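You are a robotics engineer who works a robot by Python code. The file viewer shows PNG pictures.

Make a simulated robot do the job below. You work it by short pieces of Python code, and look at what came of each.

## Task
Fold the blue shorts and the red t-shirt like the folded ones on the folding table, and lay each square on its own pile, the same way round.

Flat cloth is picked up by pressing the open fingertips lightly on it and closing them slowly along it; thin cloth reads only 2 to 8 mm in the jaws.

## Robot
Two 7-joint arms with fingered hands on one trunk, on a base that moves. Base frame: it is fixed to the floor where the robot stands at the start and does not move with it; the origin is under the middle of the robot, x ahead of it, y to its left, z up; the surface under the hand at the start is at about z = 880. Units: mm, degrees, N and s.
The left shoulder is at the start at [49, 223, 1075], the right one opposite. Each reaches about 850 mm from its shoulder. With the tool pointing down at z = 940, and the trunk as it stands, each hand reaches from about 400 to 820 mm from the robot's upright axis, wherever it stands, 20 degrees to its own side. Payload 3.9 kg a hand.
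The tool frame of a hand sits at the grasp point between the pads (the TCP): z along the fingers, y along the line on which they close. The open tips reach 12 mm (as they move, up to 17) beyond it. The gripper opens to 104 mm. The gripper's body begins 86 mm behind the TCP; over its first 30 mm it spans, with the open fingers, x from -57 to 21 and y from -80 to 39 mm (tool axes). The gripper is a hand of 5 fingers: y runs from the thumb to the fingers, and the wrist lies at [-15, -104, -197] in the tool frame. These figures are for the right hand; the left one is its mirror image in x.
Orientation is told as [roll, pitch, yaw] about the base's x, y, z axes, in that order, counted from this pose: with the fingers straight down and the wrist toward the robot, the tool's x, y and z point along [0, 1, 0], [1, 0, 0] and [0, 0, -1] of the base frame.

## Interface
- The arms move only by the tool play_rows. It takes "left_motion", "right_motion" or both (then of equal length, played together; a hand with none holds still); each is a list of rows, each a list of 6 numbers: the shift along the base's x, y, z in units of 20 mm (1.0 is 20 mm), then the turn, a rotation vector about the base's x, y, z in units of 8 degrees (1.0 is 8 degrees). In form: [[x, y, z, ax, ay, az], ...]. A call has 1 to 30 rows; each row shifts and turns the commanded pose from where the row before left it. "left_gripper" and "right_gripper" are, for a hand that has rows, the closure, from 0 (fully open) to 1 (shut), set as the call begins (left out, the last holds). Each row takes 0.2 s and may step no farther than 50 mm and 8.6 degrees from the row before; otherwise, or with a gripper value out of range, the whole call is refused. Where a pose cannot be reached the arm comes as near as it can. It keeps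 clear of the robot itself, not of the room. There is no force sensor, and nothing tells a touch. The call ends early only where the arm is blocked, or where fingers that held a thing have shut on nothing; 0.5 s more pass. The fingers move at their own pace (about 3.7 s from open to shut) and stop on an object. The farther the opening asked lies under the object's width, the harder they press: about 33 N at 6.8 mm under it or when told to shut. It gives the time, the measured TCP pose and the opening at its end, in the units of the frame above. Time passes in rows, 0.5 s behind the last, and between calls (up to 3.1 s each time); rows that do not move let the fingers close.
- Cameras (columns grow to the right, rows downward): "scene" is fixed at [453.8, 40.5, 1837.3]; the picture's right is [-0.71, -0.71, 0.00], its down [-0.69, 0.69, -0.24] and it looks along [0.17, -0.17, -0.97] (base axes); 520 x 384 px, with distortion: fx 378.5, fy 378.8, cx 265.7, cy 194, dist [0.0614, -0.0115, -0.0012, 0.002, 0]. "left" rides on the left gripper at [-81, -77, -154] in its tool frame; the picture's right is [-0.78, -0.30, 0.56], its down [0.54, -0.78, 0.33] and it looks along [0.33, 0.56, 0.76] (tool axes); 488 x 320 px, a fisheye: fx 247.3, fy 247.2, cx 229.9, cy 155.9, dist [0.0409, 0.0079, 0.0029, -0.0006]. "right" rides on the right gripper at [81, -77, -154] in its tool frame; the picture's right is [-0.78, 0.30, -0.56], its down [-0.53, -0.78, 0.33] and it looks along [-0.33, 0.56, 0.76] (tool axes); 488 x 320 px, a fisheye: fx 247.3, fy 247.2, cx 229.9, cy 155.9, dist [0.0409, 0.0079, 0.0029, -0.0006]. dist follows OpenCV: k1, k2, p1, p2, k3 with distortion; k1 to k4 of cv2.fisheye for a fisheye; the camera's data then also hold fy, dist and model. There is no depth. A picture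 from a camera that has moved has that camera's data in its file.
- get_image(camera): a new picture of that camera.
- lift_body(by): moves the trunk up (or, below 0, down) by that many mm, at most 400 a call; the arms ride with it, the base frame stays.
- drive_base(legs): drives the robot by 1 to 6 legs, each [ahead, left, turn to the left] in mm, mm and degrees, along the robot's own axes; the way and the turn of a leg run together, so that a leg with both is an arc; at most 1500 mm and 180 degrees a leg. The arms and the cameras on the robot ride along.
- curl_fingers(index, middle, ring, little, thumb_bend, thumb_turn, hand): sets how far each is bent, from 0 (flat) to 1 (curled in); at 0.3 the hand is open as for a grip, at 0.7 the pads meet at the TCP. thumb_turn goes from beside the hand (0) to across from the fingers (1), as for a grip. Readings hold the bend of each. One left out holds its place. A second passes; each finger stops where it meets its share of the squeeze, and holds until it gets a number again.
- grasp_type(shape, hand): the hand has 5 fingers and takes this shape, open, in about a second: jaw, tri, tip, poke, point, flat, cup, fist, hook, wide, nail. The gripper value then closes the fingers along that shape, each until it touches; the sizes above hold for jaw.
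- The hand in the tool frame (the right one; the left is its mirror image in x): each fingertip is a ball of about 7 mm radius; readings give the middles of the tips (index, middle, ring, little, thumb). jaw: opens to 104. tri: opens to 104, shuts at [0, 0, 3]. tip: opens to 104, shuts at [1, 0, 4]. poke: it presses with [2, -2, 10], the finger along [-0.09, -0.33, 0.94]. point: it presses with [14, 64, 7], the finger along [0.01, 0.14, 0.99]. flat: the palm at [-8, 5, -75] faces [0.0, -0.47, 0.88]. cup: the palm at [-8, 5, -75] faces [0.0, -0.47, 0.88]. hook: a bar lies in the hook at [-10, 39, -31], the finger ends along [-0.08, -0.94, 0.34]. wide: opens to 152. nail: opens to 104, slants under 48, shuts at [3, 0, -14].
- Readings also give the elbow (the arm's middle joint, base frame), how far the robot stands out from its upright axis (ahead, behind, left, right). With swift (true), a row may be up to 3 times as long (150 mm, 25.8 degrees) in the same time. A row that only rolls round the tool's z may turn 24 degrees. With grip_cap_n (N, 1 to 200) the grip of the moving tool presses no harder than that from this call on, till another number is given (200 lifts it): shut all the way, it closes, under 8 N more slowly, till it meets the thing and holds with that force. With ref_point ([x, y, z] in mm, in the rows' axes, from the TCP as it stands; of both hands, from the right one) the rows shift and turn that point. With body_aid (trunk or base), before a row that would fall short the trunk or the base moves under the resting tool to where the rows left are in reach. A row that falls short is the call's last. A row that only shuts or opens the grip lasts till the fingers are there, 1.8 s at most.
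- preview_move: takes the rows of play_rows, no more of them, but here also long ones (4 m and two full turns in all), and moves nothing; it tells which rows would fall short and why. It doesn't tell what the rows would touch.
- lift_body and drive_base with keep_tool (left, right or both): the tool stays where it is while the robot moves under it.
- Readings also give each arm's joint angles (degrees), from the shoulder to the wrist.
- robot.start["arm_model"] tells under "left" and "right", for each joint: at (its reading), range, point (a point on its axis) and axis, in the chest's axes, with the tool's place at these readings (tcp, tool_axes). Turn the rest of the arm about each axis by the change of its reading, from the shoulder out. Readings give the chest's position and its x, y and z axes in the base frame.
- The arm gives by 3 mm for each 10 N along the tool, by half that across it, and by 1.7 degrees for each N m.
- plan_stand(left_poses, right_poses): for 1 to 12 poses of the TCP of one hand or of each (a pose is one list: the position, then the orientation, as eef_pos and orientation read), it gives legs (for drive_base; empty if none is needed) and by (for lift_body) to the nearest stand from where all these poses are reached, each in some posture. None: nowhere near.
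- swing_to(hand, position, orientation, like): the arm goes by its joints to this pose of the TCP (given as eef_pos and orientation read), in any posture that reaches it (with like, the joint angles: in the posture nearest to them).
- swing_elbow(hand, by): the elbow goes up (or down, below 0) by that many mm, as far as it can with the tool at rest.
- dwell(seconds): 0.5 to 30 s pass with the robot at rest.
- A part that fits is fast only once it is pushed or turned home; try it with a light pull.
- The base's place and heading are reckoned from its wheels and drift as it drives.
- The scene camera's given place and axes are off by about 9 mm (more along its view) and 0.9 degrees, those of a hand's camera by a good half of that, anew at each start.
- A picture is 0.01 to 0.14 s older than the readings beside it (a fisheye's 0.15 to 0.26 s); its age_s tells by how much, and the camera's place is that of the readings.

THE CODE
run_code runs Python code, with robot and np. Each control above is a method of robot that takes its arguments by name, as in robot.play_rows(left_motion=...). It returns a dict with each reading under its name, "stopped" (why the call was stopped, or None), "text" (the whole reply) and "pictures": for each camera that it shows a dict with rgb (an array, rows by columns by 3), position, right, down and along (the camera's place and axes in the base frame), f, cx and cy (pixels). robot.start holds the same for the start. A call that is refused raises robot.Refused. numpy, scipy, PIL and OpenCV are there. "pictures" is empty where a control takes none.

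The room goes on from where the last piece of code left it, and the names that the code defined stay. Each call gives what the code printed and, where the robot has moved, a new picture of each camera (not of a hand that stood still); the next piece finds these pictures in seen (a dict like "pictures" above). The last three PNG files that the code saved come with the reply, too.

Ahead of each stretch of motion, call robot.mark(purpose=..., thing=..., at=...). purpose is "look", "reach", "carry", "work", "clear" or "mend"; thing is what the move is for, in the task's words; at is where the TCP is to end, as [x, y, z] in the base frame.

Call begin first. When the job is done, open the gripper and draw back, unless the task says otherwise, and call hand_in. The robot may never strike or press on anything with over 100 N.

Request:
begin()

```text
The code runs in /workdir/runs/start0.
clock: 0.0
left_eef_pos: [482.7, 31.2, 1114.4]
left_orientation: [0.0, 0.1, 0.0]
left_finger_gap: 103.7
left_shape: jaw
left_bend: [0.3, 0.3, 0.3, 0.3, 0.3, 0.97]
left_fingertips: [[-6.3, 58.3, 2.9], [10.7, 59.4, 3.8], [27.4, 60.7, -0.2], [43.2, 56.7, -18.2], [-0.5, -58.1, 1.7]]
left_joint angles: [127.4, 23.1, -82.0, 98.6, 84.1, -95.9, 74.8]
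left_elbow: [316.0, 333.0, 1230.0]
right_eef_pos: [396.0, -402.8, 1103.5]
right_orientation: [0.1, 0.1, -0.1]
right_finger_gap: 103.7
right_shape: jaw
right_bend: [0.3, 0.3, 0.3, 0.3, 0.3, 0.97]
right_fingertips: [[5.8, 58.2, 3.1], [-11.1, 58.6, 4.3], [-27.6, 59.0, 0.4], [-43.7, 57.2, -19.7], [0.0, -58.6, 2.9]]
right_joint angles: [107.5, 81.8, -53.2, 112.5, -89.8, 100.5, -150.4]
right_elbow: [109.0, -545.0, 1097.0]
trunk travel left (down, up): [-197.0, 195.0]
robot x, y, heading: [0.7, -1.6, 0.1]
stands out: [560.0, 420.0, 400.0, 620.0]
chest position: [10.6, -1.8, 1079.7]
chest axes: [[0.9906, 0.0002, -0.1369], [0.0, 1.0, 0.0016], [0.1369, -0.0016, 0.9906]]
at 0 s; pictures: scene, right, left
```

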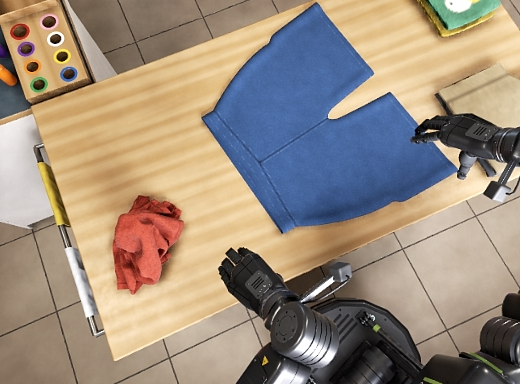

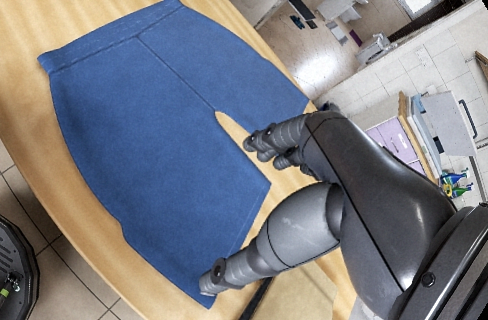

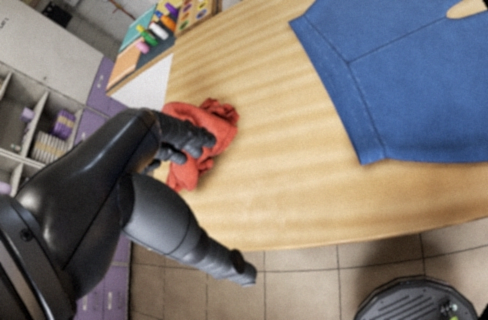

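```python
import cv2, numpy as np
from PIL import Image
print(robot.start.keys())
P=robot.start['pictures']
for k,v in P.items():
    print(k,{a:(b if a!='rgb' else b.shape) for a,b in v.items()})
print(robot.start['arm_model'])
def up(img,s=3):
    return cv2.resize(img,None,fx=s,fy=s,interpolation=cv2.INTER_CUBIC)
Image.fromarray(up(P['scene']['rgb'],3)).save('s.png')
Image.fromarray(up(P['right']['rgb'],3)).save('r.png')
Image.fromarray(up(P['left']['rgb'],3)).save('l.png')
```

```text
dict_keys(['stopped', 'text', 'clock', 'left_eef_pos', 'left_orientation', 'left_finger_gap', 'left_shape', 'left_bend', 'left_fingertips', 'left_joint angles', 'left_elbow', 'right_eef_pos', 'right_orientation', 'right_finger_gap', 'right_shape', 'right_bend', 'right_fingertips', 'right_joint angles', 'right_elbow', 'trunk travel left (down, up)', 'robot x, y, heading', 'stands out', 'chest position', 'chest axes', 'pictures', 'arm_model'])
scene {'position': array([ 453.8,   40.5, 1837.3]), 'right': array([-0.7072, -0.7071,  0.    ]), 'down': array([-0.686 ,  0.6861, -0.242 ]), 'along': array([ 0.1711, -0.1711, -0.9703]), 'f': 378.5, 'cx': 265.7, 'cy': 194.0, 'fy': 378.8, 'dist': array([ 0.0614, -0.0115, -0.0012,  0.002 ,  0.    ]), 'model': 'radial', 'age_s': 0.065, 'rgb': (384, 520, 3)}
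right {'position': array([ 319.5, -322.5, 1257.2]), 'right': array([ 0.2966, -0.7783,  0.5533]), 'down': array([-0.7784, -0.5328, -0.3321]), 'along': array([ 0.5534, -0.3322, -0.7638]), 'f': 247.3, 'cx': 229.9, 'cy': 155.9, 'fy': 247.2, 'dist': array([ 0.0409,  0.0079,  0.0029, -0.0006]), 'model': 'fisheye', 'age_s': 0.234, 'rgb': (320, 488, 3)}
left {'position': array([ 406. ,  -50.5, 1268. ]), 'right': array([-0.2973, -0.7747, -0.5581]), 'down': array([-0.778 ,  0.5354, -0.3287]), 'along': array([ 0.5535,  0.3364, -0.7619]), 'f': 247.3, 'cx': 229.9, 'cy': 155.9, 'fy': 247.2, 'dist': array([ 0.0409,  0.0079,  0.0029, -0.0006]), 'model': 'fisheye', 'age_s': 0.236, 'rgb': (320, 488, 3)}
{'left': {'at': [127.44, 23.1, -82.05, 98.63, 84.1, -95.95, 74.77], 'range': [[-66.0, 170.0], [-23.0, 147.0], [-147.0, 147.0], [2.0, 144.0], [-164.0, 164.0], [-115.0, 115.0], [-172.0, 172.0]], 'point': [[38.8, 155.3, 0.3], [38.8, 224.8, 0.1], [110.5, 263.5, 55.1], [282.4, 335.4, 190.3], [308.3, 247.6, 227.6], [331.3, 50.4, 281.1], [370.0, 50.3, 242.0]], 'axis': [[-0.0002, -1.0, 0.0016], [-0.6088, 0.0014, 0.7933], [-0.7298, -0.3932, -0.5593], [0.646, -0.1286, -0.7524], [-0.1118, 0.9591, -0.26], [-0.6846, -0.264, -0.6794], [-0.7048, 0.0021, 0.7094]], 'slides': [False, False, False, False, False, False, False], 'tcp': [461.6, 34.9, 99.9], 'tool_axes': [[0.0005, 1.0, -0.0024], [0.9907, -0.0001, 0.1359], [0.1359, -0.0025, -0.9907]]}, 'right': {'at': [107.5, 81.79, -53.24, 112.55, -89.83, 100.46, -150.39], 'range': [[-66.0, 170.0], [-23.0, 147.0], [-147.0, 147.0], [2.0, 144.0], [-164.0, 164.0], [-115.0, 115.0], [-172.0, 172.0]], 'point': [[38.7, -151.8, 0.7], [38.7, -221.3, 0.9], [52.1, -318.6, 5.3], [94.7, -543.2, 31.7], [148.1, -513.5, 109.4], [246.6, -413.6, 259.7], [285.4, -413.7, 220.7]], 'axis':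 [[-0.0002, -1.0, 0.0016], [0.3017, -0.0016, -0.9534], [0.1359, -0.9897, 0.0447], [-0.8065, -0.0843, 0.5852], [0.4794, 0.4862, 0.7306], [-0.3486, 0.8695, -0.3499], [0.705, -0.0028, -0.7092]], 'slides': [False, False, False, False, False, False, False], 'tcp': [377.0, -399.2, 78.5], 'tool_axes': [[0.0021, 1.0, -0.0018], [0.9907, -0.0018, 0.1362], [0.1362, -0.0021, -0.9907]]}}
at 0 s; pictures: s.png, r.png, l.png
```

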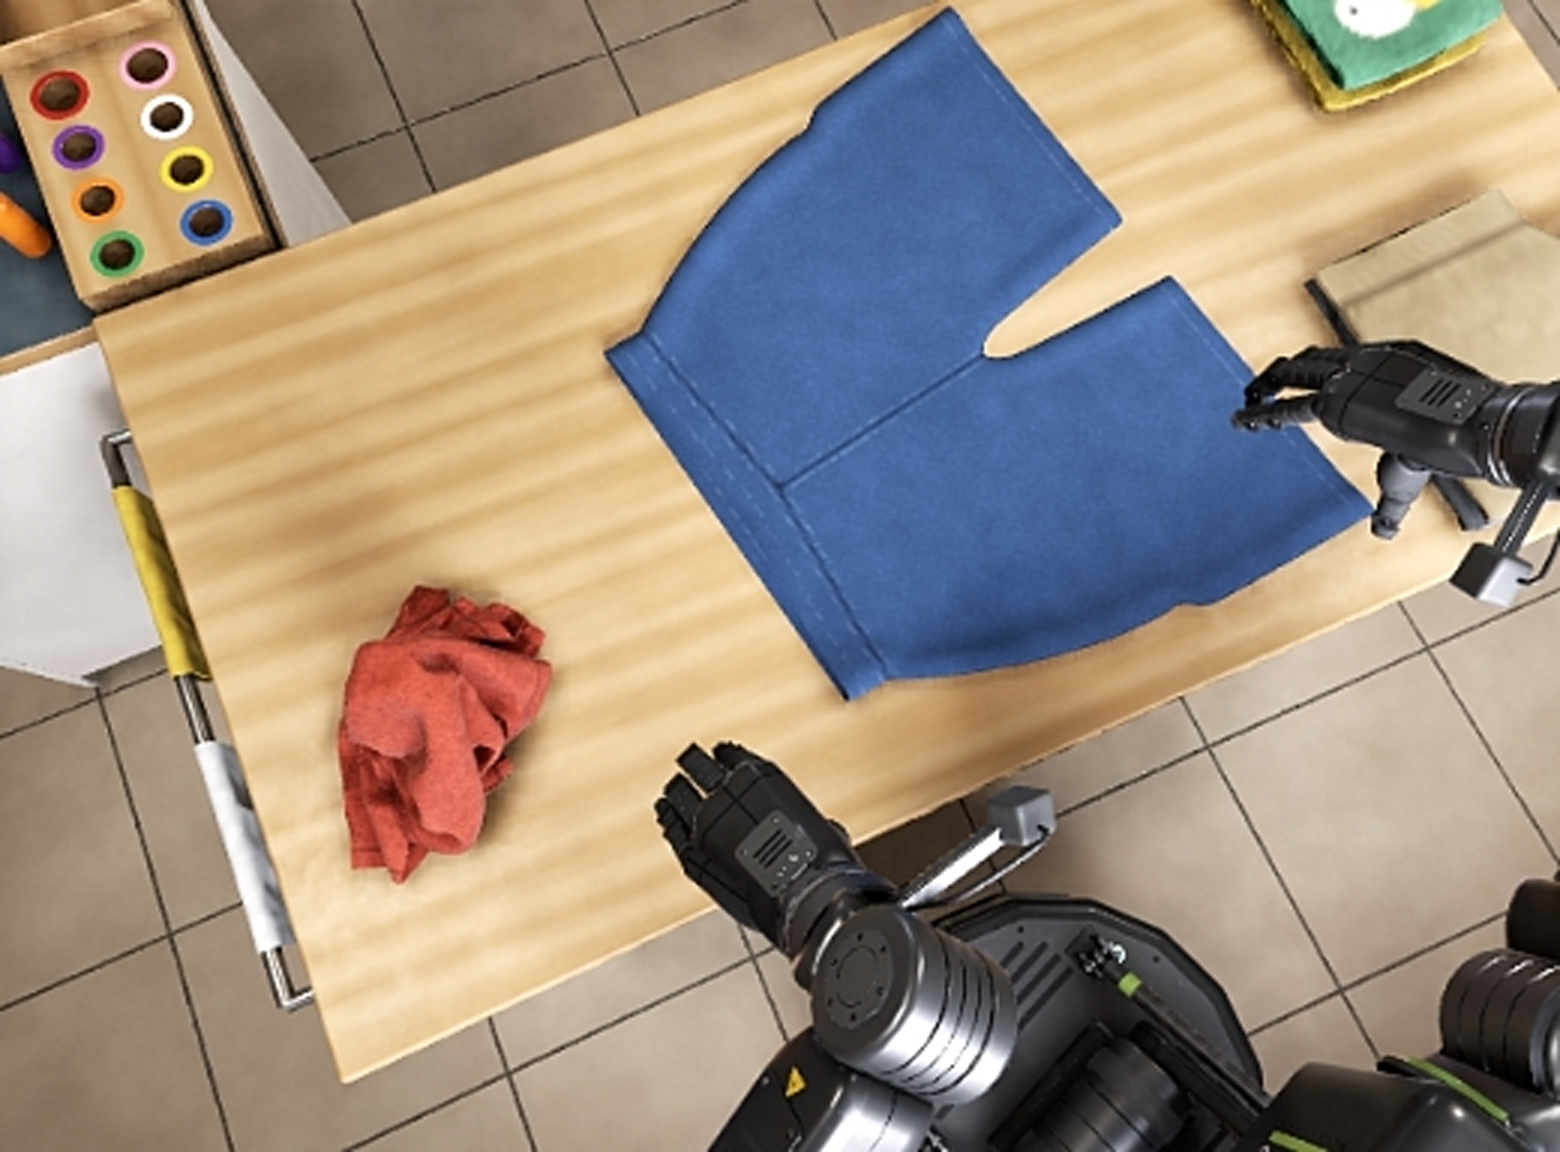

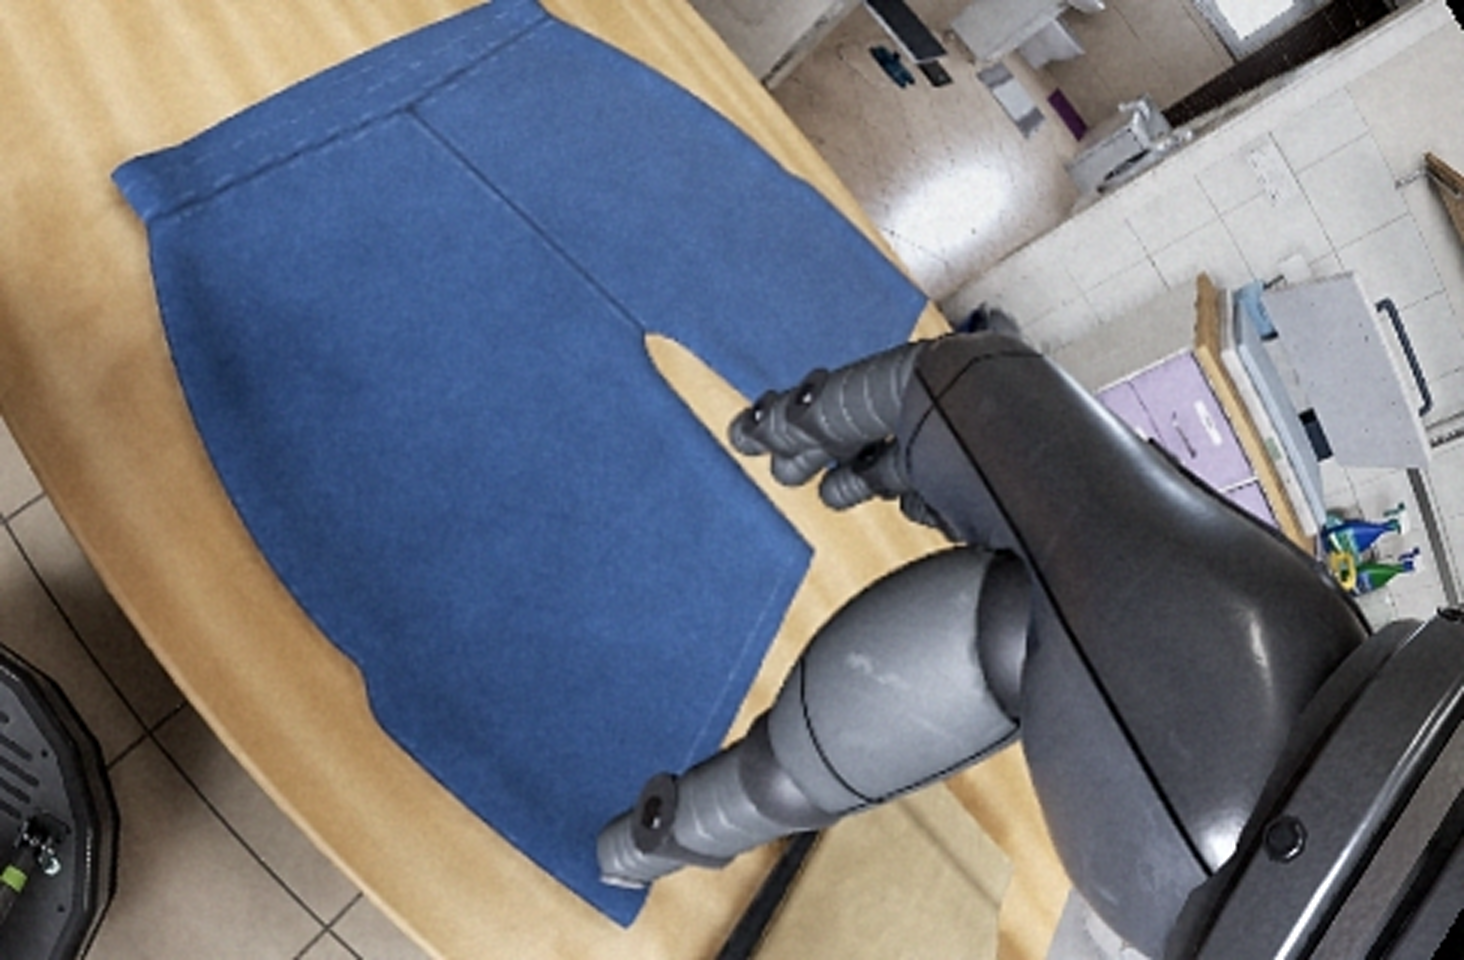

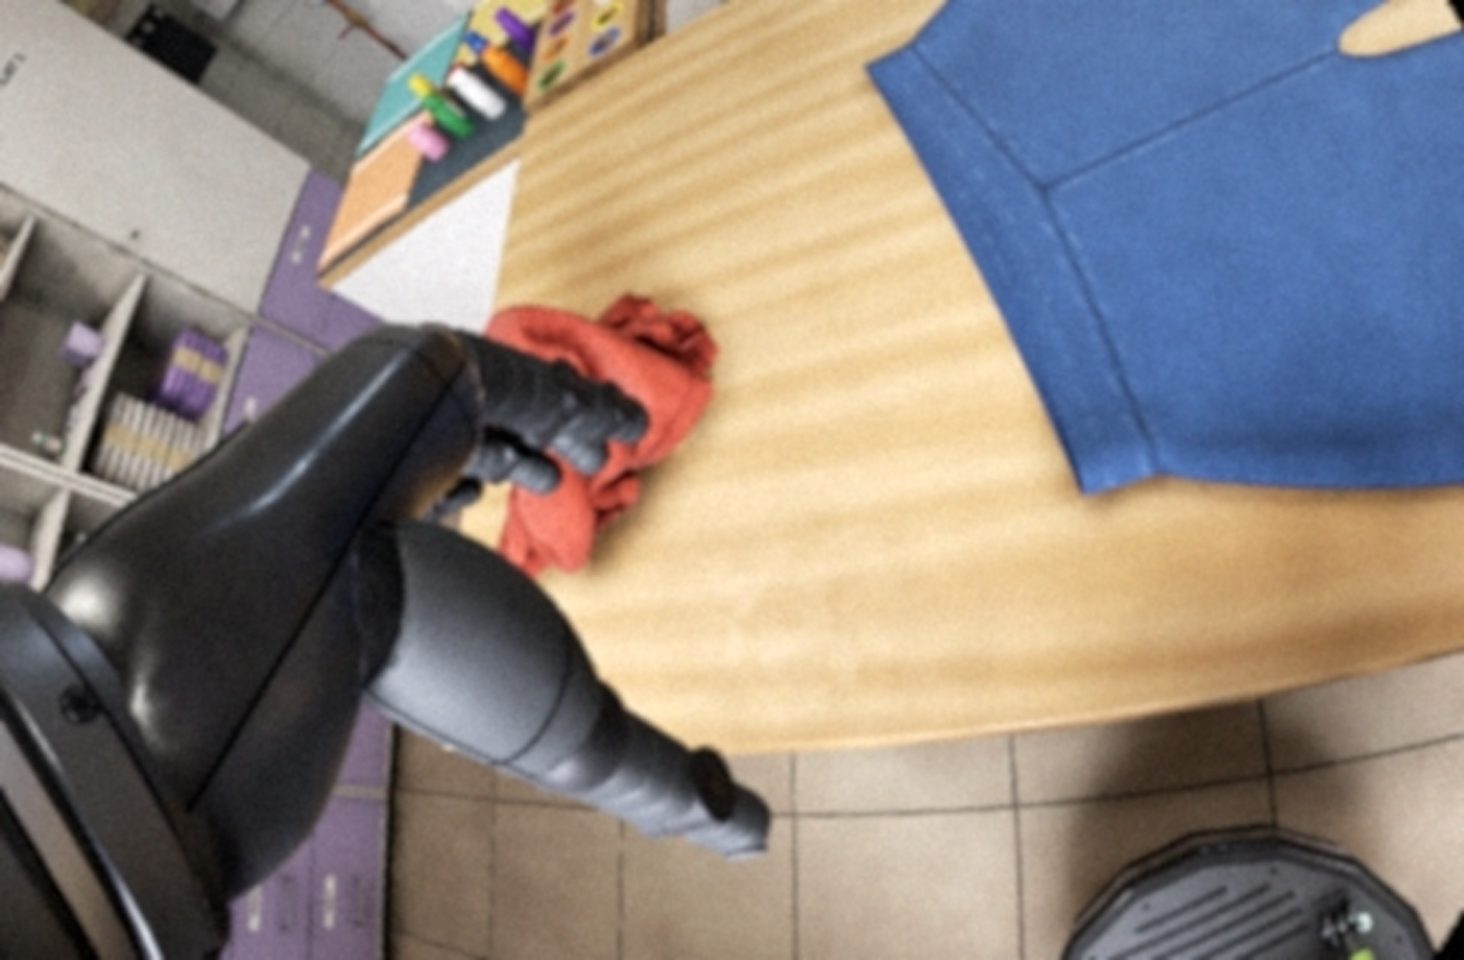

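```python
import cv2, numpy as np
from PIL import Image
from scipy.spatial.transform import Rotation as Rot
def camR(c): return np.array([c['right'],c['down'],c['along']],float)
def project(c,X):
    X=np.asarray(X,float); sh=X.shape[:-1]
    p=(X.reshape(-1,3)-c['position'])@camR(c).T
    d=c['dist']
    if c['model']=='fisheye':
        r=np.hypot(p[:,0],p[:,1]); th=np.arctan2(r,p[:,2])
        thd=th*(1+d[0]*th**2+d[1]*th**4+d[2]*th**6+d[3]*th**8)
        s=thd/np.maximum(r,1e-9); x=p[:,0]*s; y=p[:,1]*s
        bad=th>1.6
    else:
        a=p[:,0]/p[:,2]; b=p[:,1]/p[:,2]; r2=a*a+b*b
        k=1+d[0]*r2+d[1]*r2**2+d[4]*r2**3
        x=a*k+2*d[2]*a*b+d[3]*(r2+2*a*a); y=b*k+d[2]*(r2+2*b*b)+2*d[3]*a*b
        bad=(p[:,2]<=0)|(r2>2.5)
    u=c['f']*x+c['cx']; v=c['fy']*y+c['cy']
    u[bad]=-1e4; v[bad]=-1e4
    return np.stack([u,v],-1).reshape(sh+(2,))
def ray(c,uv):
    uv=np.asarray(uv,float).reshape(-1,1,2)
    K=np.array([[c['f'],0,c['cx']],[0,c['fy'],c['cy']],[0,0,1]])
    if c['model']=='fisheye':
        x=(uv[:,0,0]-c['cx'])/c['f']; y=(uv[:,0,1]-c['cy'])/c['fy']; thd=np.hypot(x,y); th=thd.copy(); d=c['dist']
        for _ in range(20): th=thd/(1+d[0]*th**2+d[1]*th**4+d[2]*th**6+d[3]*th**8)
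        s=np.sin(th)/np.maximum(thd,1e-9); v=np.stack([x*s,y*s,np.cos(th)],-1)
    else:
        n=cv2.undistortPoints(uv,K,np.array(c['dist'],float)).reshape(-1,2); v=np.c_[n,np.ones(len(n))]
    v=v@camR(c); return v/np.linalg.norm(v,axis=1,keepdims=True)
def unproj(c,uv,z=880):
    v=ray(c,uv); t=(z-c['position'][2])/v[:,2]
    return c['position']+v*t[:,None]
def tri(obs):
    A=np.zeros((3,3));b=np.zeros(3);L=[]
    for c,uv in obs:
        v=ray(c,uv)[0]; M=np.eye(3)-np.outer(v,v); A+=M; b+=M@c['position']; L.append((M,c['position']))
    X=np.linalg.solve(A,b); return X,[float(np.linalg.norm(M@(X-p))) for M,p in L]
def topview(c,xr=(100,1200),yr=(-1000,600),z=880,s=1.0,grid=100):
    # picture: up = +x, left = +y
    xs=xr[1]-np.arange(int((xr[1]-xr[0])*s))/s; ys=yr[1]-np.arange(int((yr[1]-yr[0])*s))/s
    Y,X=np.meshgrid(ys,xs); uv=project(c,np.stack([X,Y,np.full_like(X,z)],-1)).astype(np.float32)
    im=cv2.remap(np.ascontiguousarray(c['rgb']),uv[...,0],uv[...,1],cv2.INTER_CUBIC)
    if grid:
        ov=im.copy()
        for x in range(int(np.ceil(xr[0]/grid)*grid),int(xr[1])+1,grid):
            r=int((xr[1]-x)*s); cv2.line(ov,(0,r),(im.shape[1],r),(255,255,255),1)
        for y in range(int(np.ceil(yr[0]/grid)*grid),int(yr[1])+1,grid):
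            q=int((yr[1]-y)*s); cv2.line(ov,(q,0),(q,im.shape[0]),(255,255,255),1)
        im=cv2.addWeighted(ov,0.3,im,0.7,0)
        for x in range(int(np.ceil(xr[0]/grid)*grid),int(xr[1])+1,grid):
            r=int((xr[1]-x)*s); cv2.putText(im,str(x),(2,r-2),0,0.45,(255,0,255),1,cv2.LINE_AA)
        for y in range(int(np.ceil(yr[0]/grid)*grid),int(yr[1])+1,grid):
            q=int((yr[1]-y)*s); cv2.putText(im,str(y),(q+2,14),0,0.45,(255,0,255),1,cv2.LINE_AA)
    return im
def save(im,n): Image.fromarray(im).save(n)
P0=robot.start['pictures']
save(topview(P0['scene'],(0,1300),(-1000,600),s=0.9),'ts.png')
save(topview(P0['right'],(0,1300),(-1000,600),s=0.9),'tr.png')
save(topview(P0['left'],(0,1300),(-1000,600),s=0.9),'tl.png')
```

```text
at 0 s; pictures: ts.png, tr.png, tl.png
```

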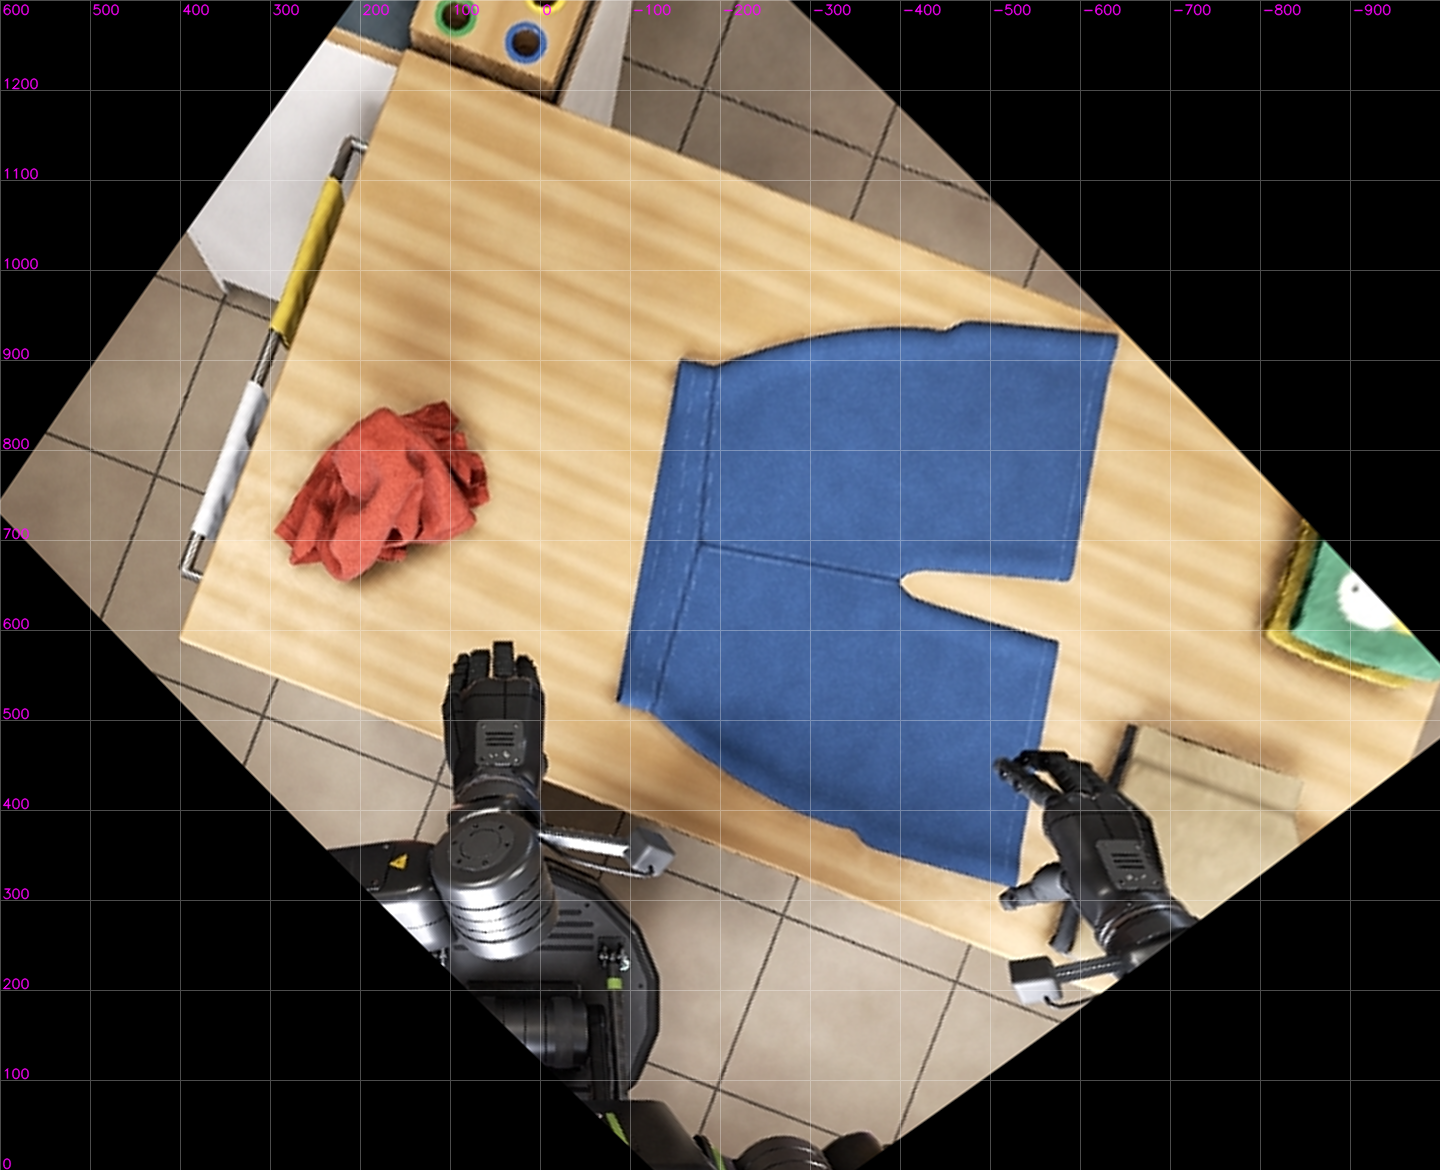

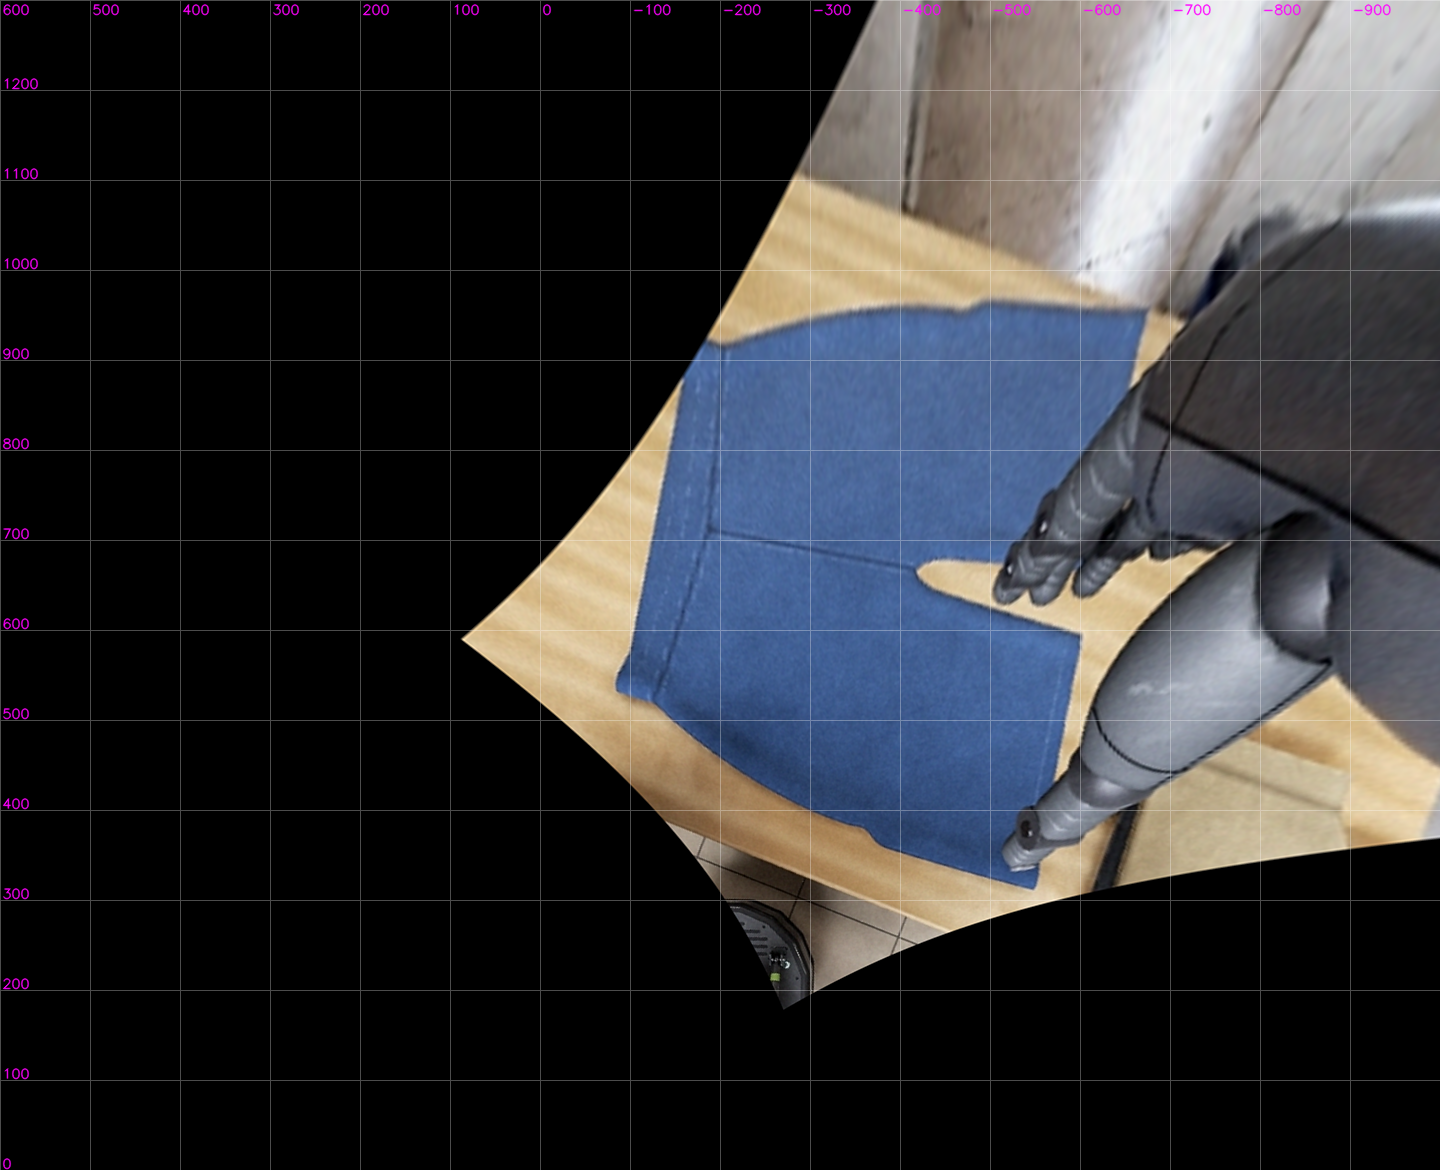

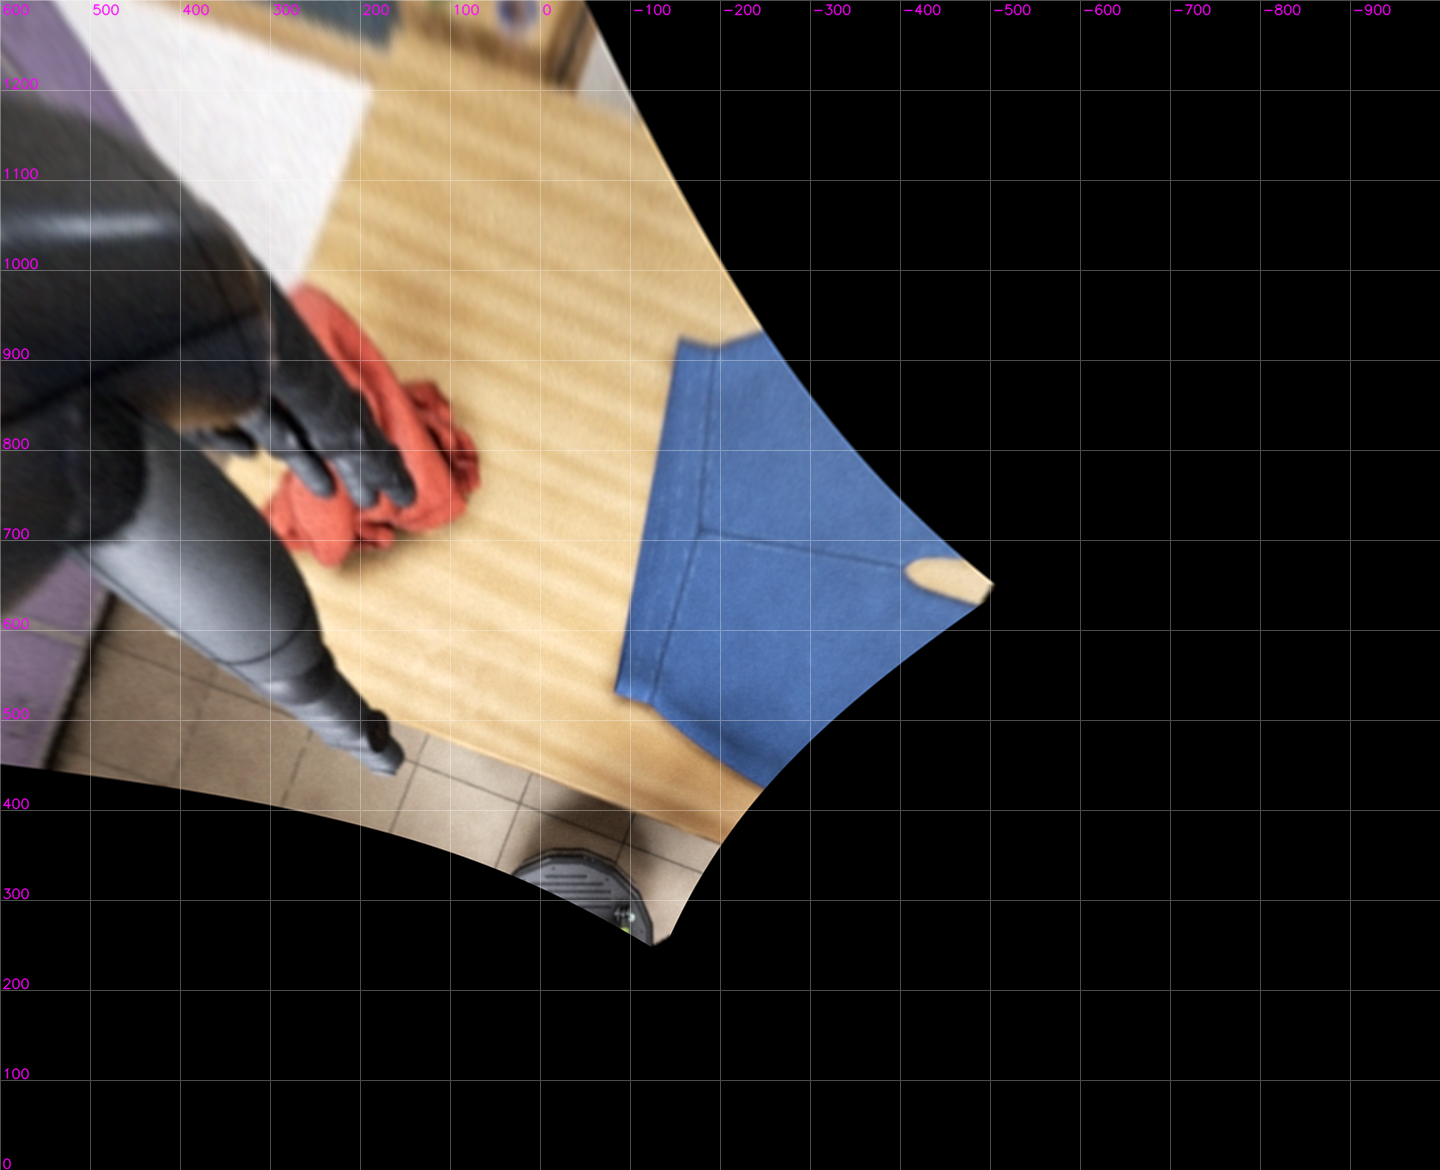

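```python
f=lambda p:((p[0]+0.5)/3-0.5,(p[1]+0.5)/3-0.5)
S,Rr,Ll=P0['scene'],P0['right'],P0['left']
pts={'junction':[(S,(782,487)),(Rr,(409,109)),(Ll,(1043,190))],
'crotch':[(S,(984,352)),(Rr,(647,335)),(Ll,(1339,45))],
'waist_near':[(S,(848,701)),(Rr,(112,176)),(Ll,(1084,494))],
'waist_far':[(S,(605,352)),(Ll,(866,68))],
'hem_near_out':[(S,(1373,513)),(Rr,(627,927))],
'hem_near_in':[(S,(1171,276)),(Rr,(814,550))],
'hem_far_out':[(S,(950,6)),(Rr,(927,299))],
'notch':[(S,(1175,606)),(Rr,(360,668))]}
for k,o in pts.items():
    X,e=tri([(c,f(p)) for c,p in o]); print(k,X.round(0),np.round(e,1))
    if len(o)==3:
        X,e=tri([(c,f(p)) for c,p in o[1:]]); print('   hands only',X.round(0),np.round(e,1))
for n,p in [('NL',(344,1083)),('FL',(96,320)),('near1',(1000,772)),('near2',(1400,597)),('far1',(500,173)),('far2',(900,20)),('R1',(1510,8)),('R2',(1555,85))]:
    print(n,unproj(S,f(p),885).round(0))
import inspect
print([m for m in dir(robot) if not m.startswith('_')])
for pose in ([930,-620,890,0,0,-20],[930,-620,890,0,-30,-20]):
    try:
        r=robot.plan_stand(left_poses=[[890,-175,890,0,0,-20]],right_poses=[pose]); print(r['text'])
    except Exception as e: print(e)
```

```text
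junction [ 703. -182.  884.] [8.8 9.2 7.5]
   hands only [ 724. -183.  865.] [1.8 1.8]
crotch [ 664. -409.  881.] [10.3  9.7  7.6]
   hands only [ 683. -424.  863.] [0.6 0.6]
waist_near [526. -85. 885.] [6.6 5.2 4.1]
   hands only [533. -84. 877.] [1.4 1.4]
waist_far [ 889. -150.  904.] [2.2 2.2]
hem_near_out [ 314. -533.  885.] [10.2 10.2]
hem_near_in [ 583. -579.  893.] [9.9 9.9]
hem_far_out [ 922. -646.  893.] [10.9 10.9]
notch [ 381. -359.  847.] [5.6 5.6]
NL [[589. 399. 885.]]
FL [[1239.  147.  885.]]
near1 [[ 390. -132.  885.]]
near2 [[ 253. -478.  885.]]
far1 [[1100. -209.  885.]]
far2 [[ 949. -594.  885.]]
R1 [[  542. -1001.   885.]]
R2 [[ 461. -963.  885.]]
['Refused', 'start']
legs: [[1200.0, -675.0, 0.0]]
by: 100.0
legs: None
by: None
at 0 s; pictures: scene
```

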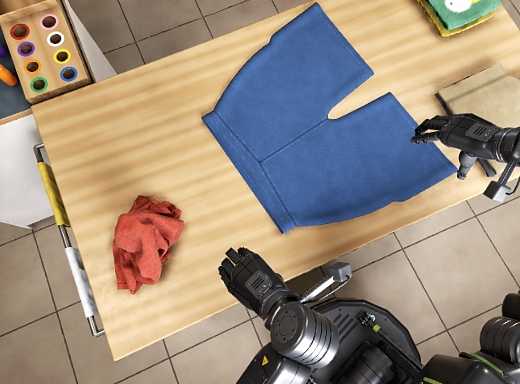

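```python
R0=np.array([[0,1,0],[1,0,0],[0,0,-1]],float).T
def ori2R(o): return Rot.from_euler('xyz',o,degrees=True).as_matrix()@R0
def R2ori(R): return Rot.from_matrix(R@R0.T).as_euler('xyz',degrees=True)
ST=dict(robot.start)
CMD={h:[np.array(ST[h+'_eef_pos'],float),ori2R(ST[h+'_orientation'])] for h in('left','right')}
def sync(h=None):
    for k in ([h] if h else ['left','right']):
        CMD[k]=[np.array(ST[k+'_eef_pos'],float),ori2R(ST[k+'_orientation'])]
def upd(r):
    for k,v in r.items():
        if k not in('pictures',): ST[k]=v
    return r
def show(r=None):
    if r is not None and r.get('stopped'): print('STOPPED:',r['stopped'])
    print('t',ST['clock'],'base',ST['robot x, y, heading'],'chest',ST['chest position'])
    for h in('left','right'):
        print(' ',h,ST[h+'_eef_pos'],ST[h+'_orientation'],'gap',ST[h+'_finger_gap'],'err',(np.array(ST[h+'_eef_pos'])-CMD[h][0]).round(1),'q',np.round(ST[h+'_joint angles']).astype(int).tolist())
def asR(o): 
    o=np.asarray(o,float); return o if o.shape==(3,3) else ori2R(o)
def rows_from(h,poses):
    p,R=CMD[h]; rows=[]
    for q,Q in poses:
        Q=asR(Q); q=np.asarray(q,float)
        rows.append(list((q-p)/20)+list(Rot.from_matrix(Q@R.T).as_rotvec(degrees=True)/8)); p,R=q,Q
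    return [[float(x) for x in r] for r in rows]
def interp(a,b,n,ease=False):
    (p,R),(q,Q)=a,b; R=asR(R);Q=asR(Q); p=np.asarray(p,float); q=np.asarray(q,float)
    rv=Rot.from_matrix(Q@R.T).as_rotvec(); out=[]
    for i in range(1,n+1):
        t=i/n
        if ease: t=0.5*t+0.5*(3*t*t-2*t**3)
        out.append((p+(q-p)*t,Rot.from_rotvec(rv*t).as_matrix()@R))
    return out
def nsteps(a,b,v=40,w=7):
    d=np.linalg.norm(np.asarray(b[0],float)-a[0]); an=np.degrees(Rot.from_matrix(asR(b[1])@asR(a[1]).T).magnitude())
    return max(1,int(np.ceil(max(d/v,an/w))))
def path(h,wps,v=40,w=7,start=None):
    a=start or CMD[h]; out=[]
    for b in wps:
        vv=b[2] if len(b)>2 else v
        b=(b[0],b[1]); out+=interp(a,b,nsteps(a,b,vv,w)); a=b
    return out
def path2(wl,wr,v=40,w=7):
    al,ar=CMD['left'],CMD['right']; L=[];R=[]
    for bl,br in zip(wl,wr):
        vv=bl[2] if len(bl)>2 else v
        bl=(bl[0],bl[1]); br=(br[0],br[1])
        n=max(nsteps(al,bl,vv,w),nsteps(ar,br,vv,w)); L+=interp(al,bl,n); R+=interp(ar,br,n); al,ar=bl,br
    return L,R
def preview(L=None,R=None):
    kw={}
    for h,p in(('left',L),('right',R)):
        if p:
            if len(p)>30: p=[p[int(round(i))] for i in np.linspace(0,len(p)-1,30)]
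            kw[h+'_motion']=rows_from(h,p)
    r=robot.preview_move(**kw); print(r['text']); return r
def play(L=None,R=None,gl=None,gr=None,quiet=False,**extra):
    n=len(L or R); r=None
    for i in range(0,n,30):
        kw=dict(extra)
        for h,p,g in(('left',L,gl),('right',R,gr)):
            if p:
                kw[h+'_motion']=rows_from(h,p[i:i+30])
                if g is not None and i==0: kw[h+'_gripper']=float(g)
        r=upd(robot.play_rows(**kw))
        for h,p in(('left',L),('right',R)):
            if p: q=p[i:i+30][-1]; CMD[h]=[np.asarray(q[0],float),asR(q[1])]
        if r.get('stopped'):
            print('STOPPED',r['stopped']); show(); sync(); return r
    if not quiet: show(r)
    return r
CAMT={'right':(np.array([81,-77,-154.]),np.array([[-0.78,0.30,-0.56],[-0.53,-0.78,0.33],[-0.33,0.56,0.76]])),
      'left':(np.array([-81,-77,-154.]),np.array([[-0.78,-0.30,0.56],[0.54,-0.78,0.33],[0.33,0.56,0.76]]))}
def simcam(h,p,o):
    R=asR(o); c=dict(P0[h]); t,A=CAMT[h]
    c['position']=np.asarray(p)+R@t; c['right'],c['down'],c['along']=(R@A.T).T
    return c
ang=np.radians(-21.0); U=np.array([np.cos(ang),np.sin(ang),0]); V=np.array([-np.sin(ang),np.cos(ang),0])
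def T(u,v,z): return U*u+V*v+np.array([0,0,z])
def uv(p): p=np.asarray(p,float); return np.array([p[0]*U[0]+p[1]*U[1],p[0]*V[0]+p[1]*V[1]])
piles=np.array([[495,-660,900],[430,-845,900],[245,-575,900],[160,-830,900],[595,-805,900],[530,-980,900],[800,-880,900],[730,-1060,900]])
for p,o in [([430,-740,1180],[0,0,-55]),([400,-760,1200],[0,-10,-60]),([380,-760,1200],[0,0,-70])]:
    c=simcam('right',p,o); print(p,o,c['position'].round(0),project(c,piles).round(0).tolist())
    preview(R=path('right',[(p,o)]))
```

```text
[430, -740, 1180] [0, 0, -55] [ 452. -630. 1334.] [[80.0, 215.0], [186.0, 203.0], [115.0, 371.0], [245.0, 318.0], [131.0, 134.0], [214.0, 137.0], [129.0, 49.0], [201.0, 63.0]]
every row is in reach
right fingertips at the last pose, as now bent (base frame): [[467.0, -783.0, 1178.0], [454.0, -794.0, 1177.0], [440.0, -804.0, 1182.0], [427.0, -810.0, 1201.0], [395.0, -691.0, 1179.0]]
[400, -760, 1200] [0, -10, -60] [ 419. -631. 1338.] [[44.0, 238.0], [151.0, 218.0], [99.0, 399.0], [228.0, 328.0], [89.0, 154.0], [172.0, 151.0], [82.0, 72.0], [154.0, 81.0]]
every row is in reach
right fingertips at the last pose, as now bent (base frame): [[433.0, -806.0, 1209.0], [419.0, -815.0, 1208.0], [404.0, -823.0, 1212.0], [388.0, -826.0, 1230.0], [370.0, -709.0, 1189.0]]
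[380, -760, 1200] [0, 0, -70] [ 430. -660. 1354.] [[51.0, 217.0], [151.0, 180.0], [121.0, 356.0], [234.0, 280.0], [83.0, 126.0], [167.0, 110.0], [65.0, 41.0], [142.0, 38.0]]
every row is in reach
right fingertips at the last pose, as now bent (base frame): [[404.0, -811.0, 1198.0], [389.0, -818.0, 1198.0], [373.0, -824.0, 1202.0], [358.0, -827.0, 1221.0], [359.0, -703.0, 1199.0]]
at 0 s; pictures: scene
```

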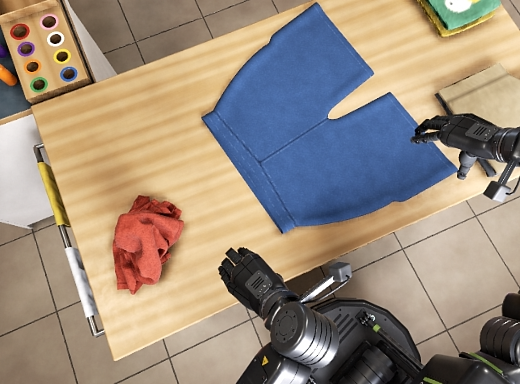

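```python
p,o=[350,-790,1200],[0,5,-45]
c=simcam('right',p,o); print(c['position'].round(0),project(c,piles).round(0).tolist())
pa=interp(CMD['right'],(p,o),12,ease=True)
r=preview(R=pa)
if 'every row is in reach' in r['text']:
    robot.mark(purpose='look',thing='the folded piles',at=p)
    r=play(R=pa)
    P1={k:robot.get_image(camera=k)['pictures'][k] for k in('scene','right')}
    save(up(P1['right']['rgb'],3),'r.png')
    save(topview(P1['right'],(50,950),(-1200,-400),z=900,s=1.4),'tr.png')
    save(topview(P1['scene'],(50,950),(-1200,-400),z=900,s=1.4),'ts.png')
```

```text
[ 363. -688. 1360.] [[55.0, 156.0], [158.0, 169.0], [47.0, 311.0], [194.0, 301.0], [121.0, 96.0], [202.0, 114.0], [138.0, 22.0], [208.0, 45.0]]
right hand would fall short: row 8, 9, 10, 11, 12 (row 8: joint 1, 7 at its end (1 is at the shoulder); short by 9.0 mm and 1.0 degrees; the last pose is in reach with the trunk moved by 100.0 mm; with body_aid the robot looks for a place from which the rows are in reach)
right fingertips at the last pose, as now bent (base frame): [[394.0, -825.0, 1193.0], [382.0, -838.0, 1192.0], [370.0, -850.0, 1196.0], [360.0, -861.0, 1216.0], [307.0, -747.0, 1205.0]]
at 0 s; pictures: scene
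```

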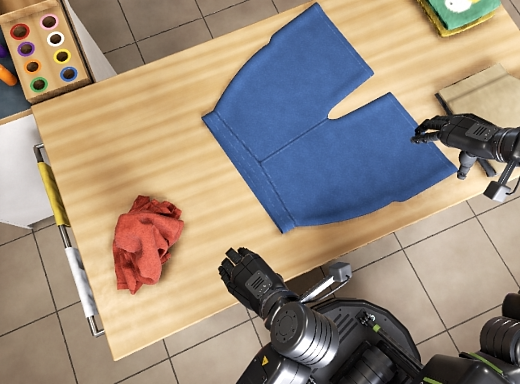

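```python
AM=robot.start['arm_model']
def fk(h,q):
    m=AM[h]; R=np.eye(3); t=np.zeros(3); pts=[];axs=[]
    for i in range(7):
        a=np.array(m['axis'][i]); a=a/np.linalg.norm(a); p=np.array(m['point'][i])
        pts.append(R@p+t); axs.append(R@a)
        Ri=Rot.from_rotvec(a*np.radians(q[i]-m['at'][i])).as_matrix()
        t=R@(p-Ri@p)+t; R=R@Ri
    return R@np.array(m['tcp'])+t, R@np.array(m['tool_axes']).T, np.array(pts), np.array(axs)
def chest(st=None):
    st=st or ST
    return np.array(st['chest position'],float),np.array(st['chest axes'],float).T
cp,cR=chest()
for h in('left','right'):
    p,R,pts,_=fk(h,ST[h+'_joint angles']); print(h,(cR@p+cp).round(1),R2ori(cR@R).round(1),(pts@cR.T+cp).round(0).tolist())
    p,R,pts,ax=fk(h,[0]*7); print(' zero',p.round(0),R.round(2).tolist(),pts.round(0).tolist(),ax.round(2).tolist())
for p,o in [([350,-790,1180],[0,0,-55]),([340,-780,1160],[0,0,-55]),([330,-790,1160],[0,0,-60]),([330,-790,1170],[0,-5,-50])]:
    c=simcam('right',p,o); print(p,o,c['position'].round(0),project(c,piles).round(0).tolist())
    preview(R=interp(CMD['right'],(p,o),12,ease=True))
```

```text
left [ 481.6   32.7 1115.6] [-0.2  0.1 -0. ] [[49.0, 154.0, 1075.0], [49.0, 223.0, 1075.0], [128.0, 262.0, 1120.0], [316.0, 333.0, 1230.0], [347.0, 246.0, 1263.0], [377.0, 48.0, 1313.0], [410.0, 48.0, 1269.0]]
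 zero [   5.  209. -850.] [[0.0, 0.8, -0.6], [1.0, -0.0, -0.0], [-0.0, -0.6, -0.8]] [[39.0, 155.0, 0.0], [39.0, 225.0, 0.0], [39.0, 225.0, -98.0], [59.0, 224.0, -327.0], [39.0, 224.0, -424.0], [40.0, 224.0, -630.0], [40.0, 224.0, -685.0]] [[-0.0, -1.0, 0.0], [1.0, -0.0, 0.0], [-0.0, 0.0, 1.0], [-0.0, -1.0, 0.0], [-0.0, 0.0, 1.0], [-0.0, -1.0, 0.0], [-0.0, 0.0, 1.0]]
right [ 394.7 -401.3 1105.4] [ 0.   0.1 -0.1] [[49.0, -154.0, 1075.0], [49.0, -223.0, 1075.0], [63.0, -320.0, 1077.0], [109.0, -545.0, 1097.0], [172.0, -516.0, 1167.0], [290.0, -416.0, 1303.0], [323.0, -416.0, 1259.0]]
 zero [   4. -208. -850.] [[0.0, 0.8, -0.6], [1.0, -0.0, -0.0], [-0.0, -0.6, -0.8]] [[39.0, -152.0, 1.0], [39.0, -221.0, 1.0], [39.0, -221.0, -98.0], [59.0, -222.0, -327.0], [39.0, -222.0, -424.0], [39.0, -222.0, -629.0], [39.0, -222.0, -684.0]] [[-0.0, -1.0, 0.0], [-1.0, 0.0, -0.0], [0.0, -0.0, -1.0], [-0.0, -1.0, 0.0], [0.0, -0.0, -1.0], [-0.0, -1.0, 0.0], [0.0, -0.0, -1.0]]
[350, -790, 1180] [0, 0, -55] [ 372. -680. 1334.] [[34.0, 182.0], [145.0, 176.0], [60.0, 348.0], [209.0, 304.0], [93.0, 106.0], [180.0, 112.0], [99.0, 27.0], [173.0, 41.0]]
every row is in reach
right fingertips at the last pose, as now bent (base frame): [[387.0, -833.0, 1178.0], [373.0, -844.0, 1177.0], [360.0, -853.0, 1181.0], [346.0, -860.0, 1200.0], [315.0, -741.0, 1179.0]]
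[340, -780, 1160] [0, 0, -55] [ 362. -670. 1314.] [[36.0, 171.0], [151.0, 166.0], [61.0, 344.0], [215.0, 299.0], [97.0, 95.0], [186.0, 103.0], [103.0, 17.0], [178.0, 33.0]]
every row is in reach
right fingertips at the last pose, as now bent (base frame): [[377.0, -823.0, 1159.0], [364.0, -834.0, 1158.0], [350.0, -843.0, 1162.0], [336.0, -850.0, 1181.0], [305.0, -731.0, 1160.0]]
[330, -790, 1160] [0, 0, -60] [ 362. -683. 1314.] [[23.0, 177.0], [138.0, 163.0], [63.0, 350.0], [213.0, 291.0], [79.0, 95.0], [170.0, 95.0], [80.0, 14.0], [158.0, 25.0]]
every row is in reach
right fingertips at the last pose, as now bent (base frame): [[363.0, -836.0, 1159.0], [349.0, -845.0, 1158.0], [334.0, -854.0, 1162.0], [320.0, -860.0, 1181.0], [300.0, -738.0, 1160.0]]
[330, -790, 1170] [0, -5, -50] [ 334. -669. 1317.] [[27.0, 172.0], [140.0, 178.0], [34.0, 349.0], [198.0, 316.0], [93.0, 105.0], [179.0, 120.0], [106.0, 33.0], [176.0, 53.0]]
right hand would fall short: row 11, 12 (row 11: joint 1, 7 at its end (1 is at the shoulder); short by 10.0 mm and 1.0 degrees; another posture of the arm reaches the last pose; with body_aid the robot looks for a place from which the rows are in reach)
right fingertips at the last pose, as now bent (base frame): [[371.0, -829.0, 1174.0], [359.0, -841.0, 1173.0], [345.0, -852.0, 1177.0], [332.0, -859.0, 1196.0], [291.0, -744.0, 1164.0]]
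at 0 s; pictures: scene
```

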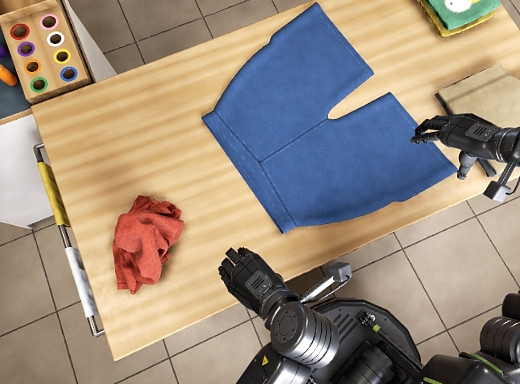

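```python
p,o=[335,-790,1175],[0,0,-57]
pa=interp(CMD['right'],(p,o),12,ease=True)
r=preview(R=pa)
def grab(*ks): return {k:robot.get_image(camera=k)['pictures'][k] for k in ks}
if 'every row is in reach' in r['text']:
    robot.mark(purpose='look',thing='the folded piles',at=p)
    r=play(R=pa)
    P1=grab('scene','right')
    save(up(P1['right']['rgb'],3),'r.png')
    save(topview(P1['right'],(50,950),(-1200,-400),z=900,s=1.4),'tr.png')
    save(topview(P1['scene'],(50,950),(-1200,-400),z=900,s=1.4),'ts.png')
```

```text
every row is in reach
right fingertips at the last pose, as now bent (base frame): [[371.0, -834.0, 1173.0], [357.0, -844.0, 1173.0], [343.0, -854.0, 1177.0], [329.0, -860.0, 1196.0], [302.0, -739.0, 1174.0]]
t 3.2 base [0.7, -1.6, 0.1] chest [10.6, -2.7, 1079.5]
  left [482.8, 30.9, 1114.6] [0.1, 0.2, 0.0] gap 103.7 err [ 0.1 -0.3  0.2] q [128, 23, -82, 99, 84, -96, 75]
  right [335.2, -790.4, 1174.3] [-0.2, 0.1, -56.8] gap 103.7 err [ 0.2 -0.4 -0.7] q [158, 70, -102, 38, -126, 94, -172]
at 3 s; pictures: scene, right, r.png, tr.png, ts.png
```

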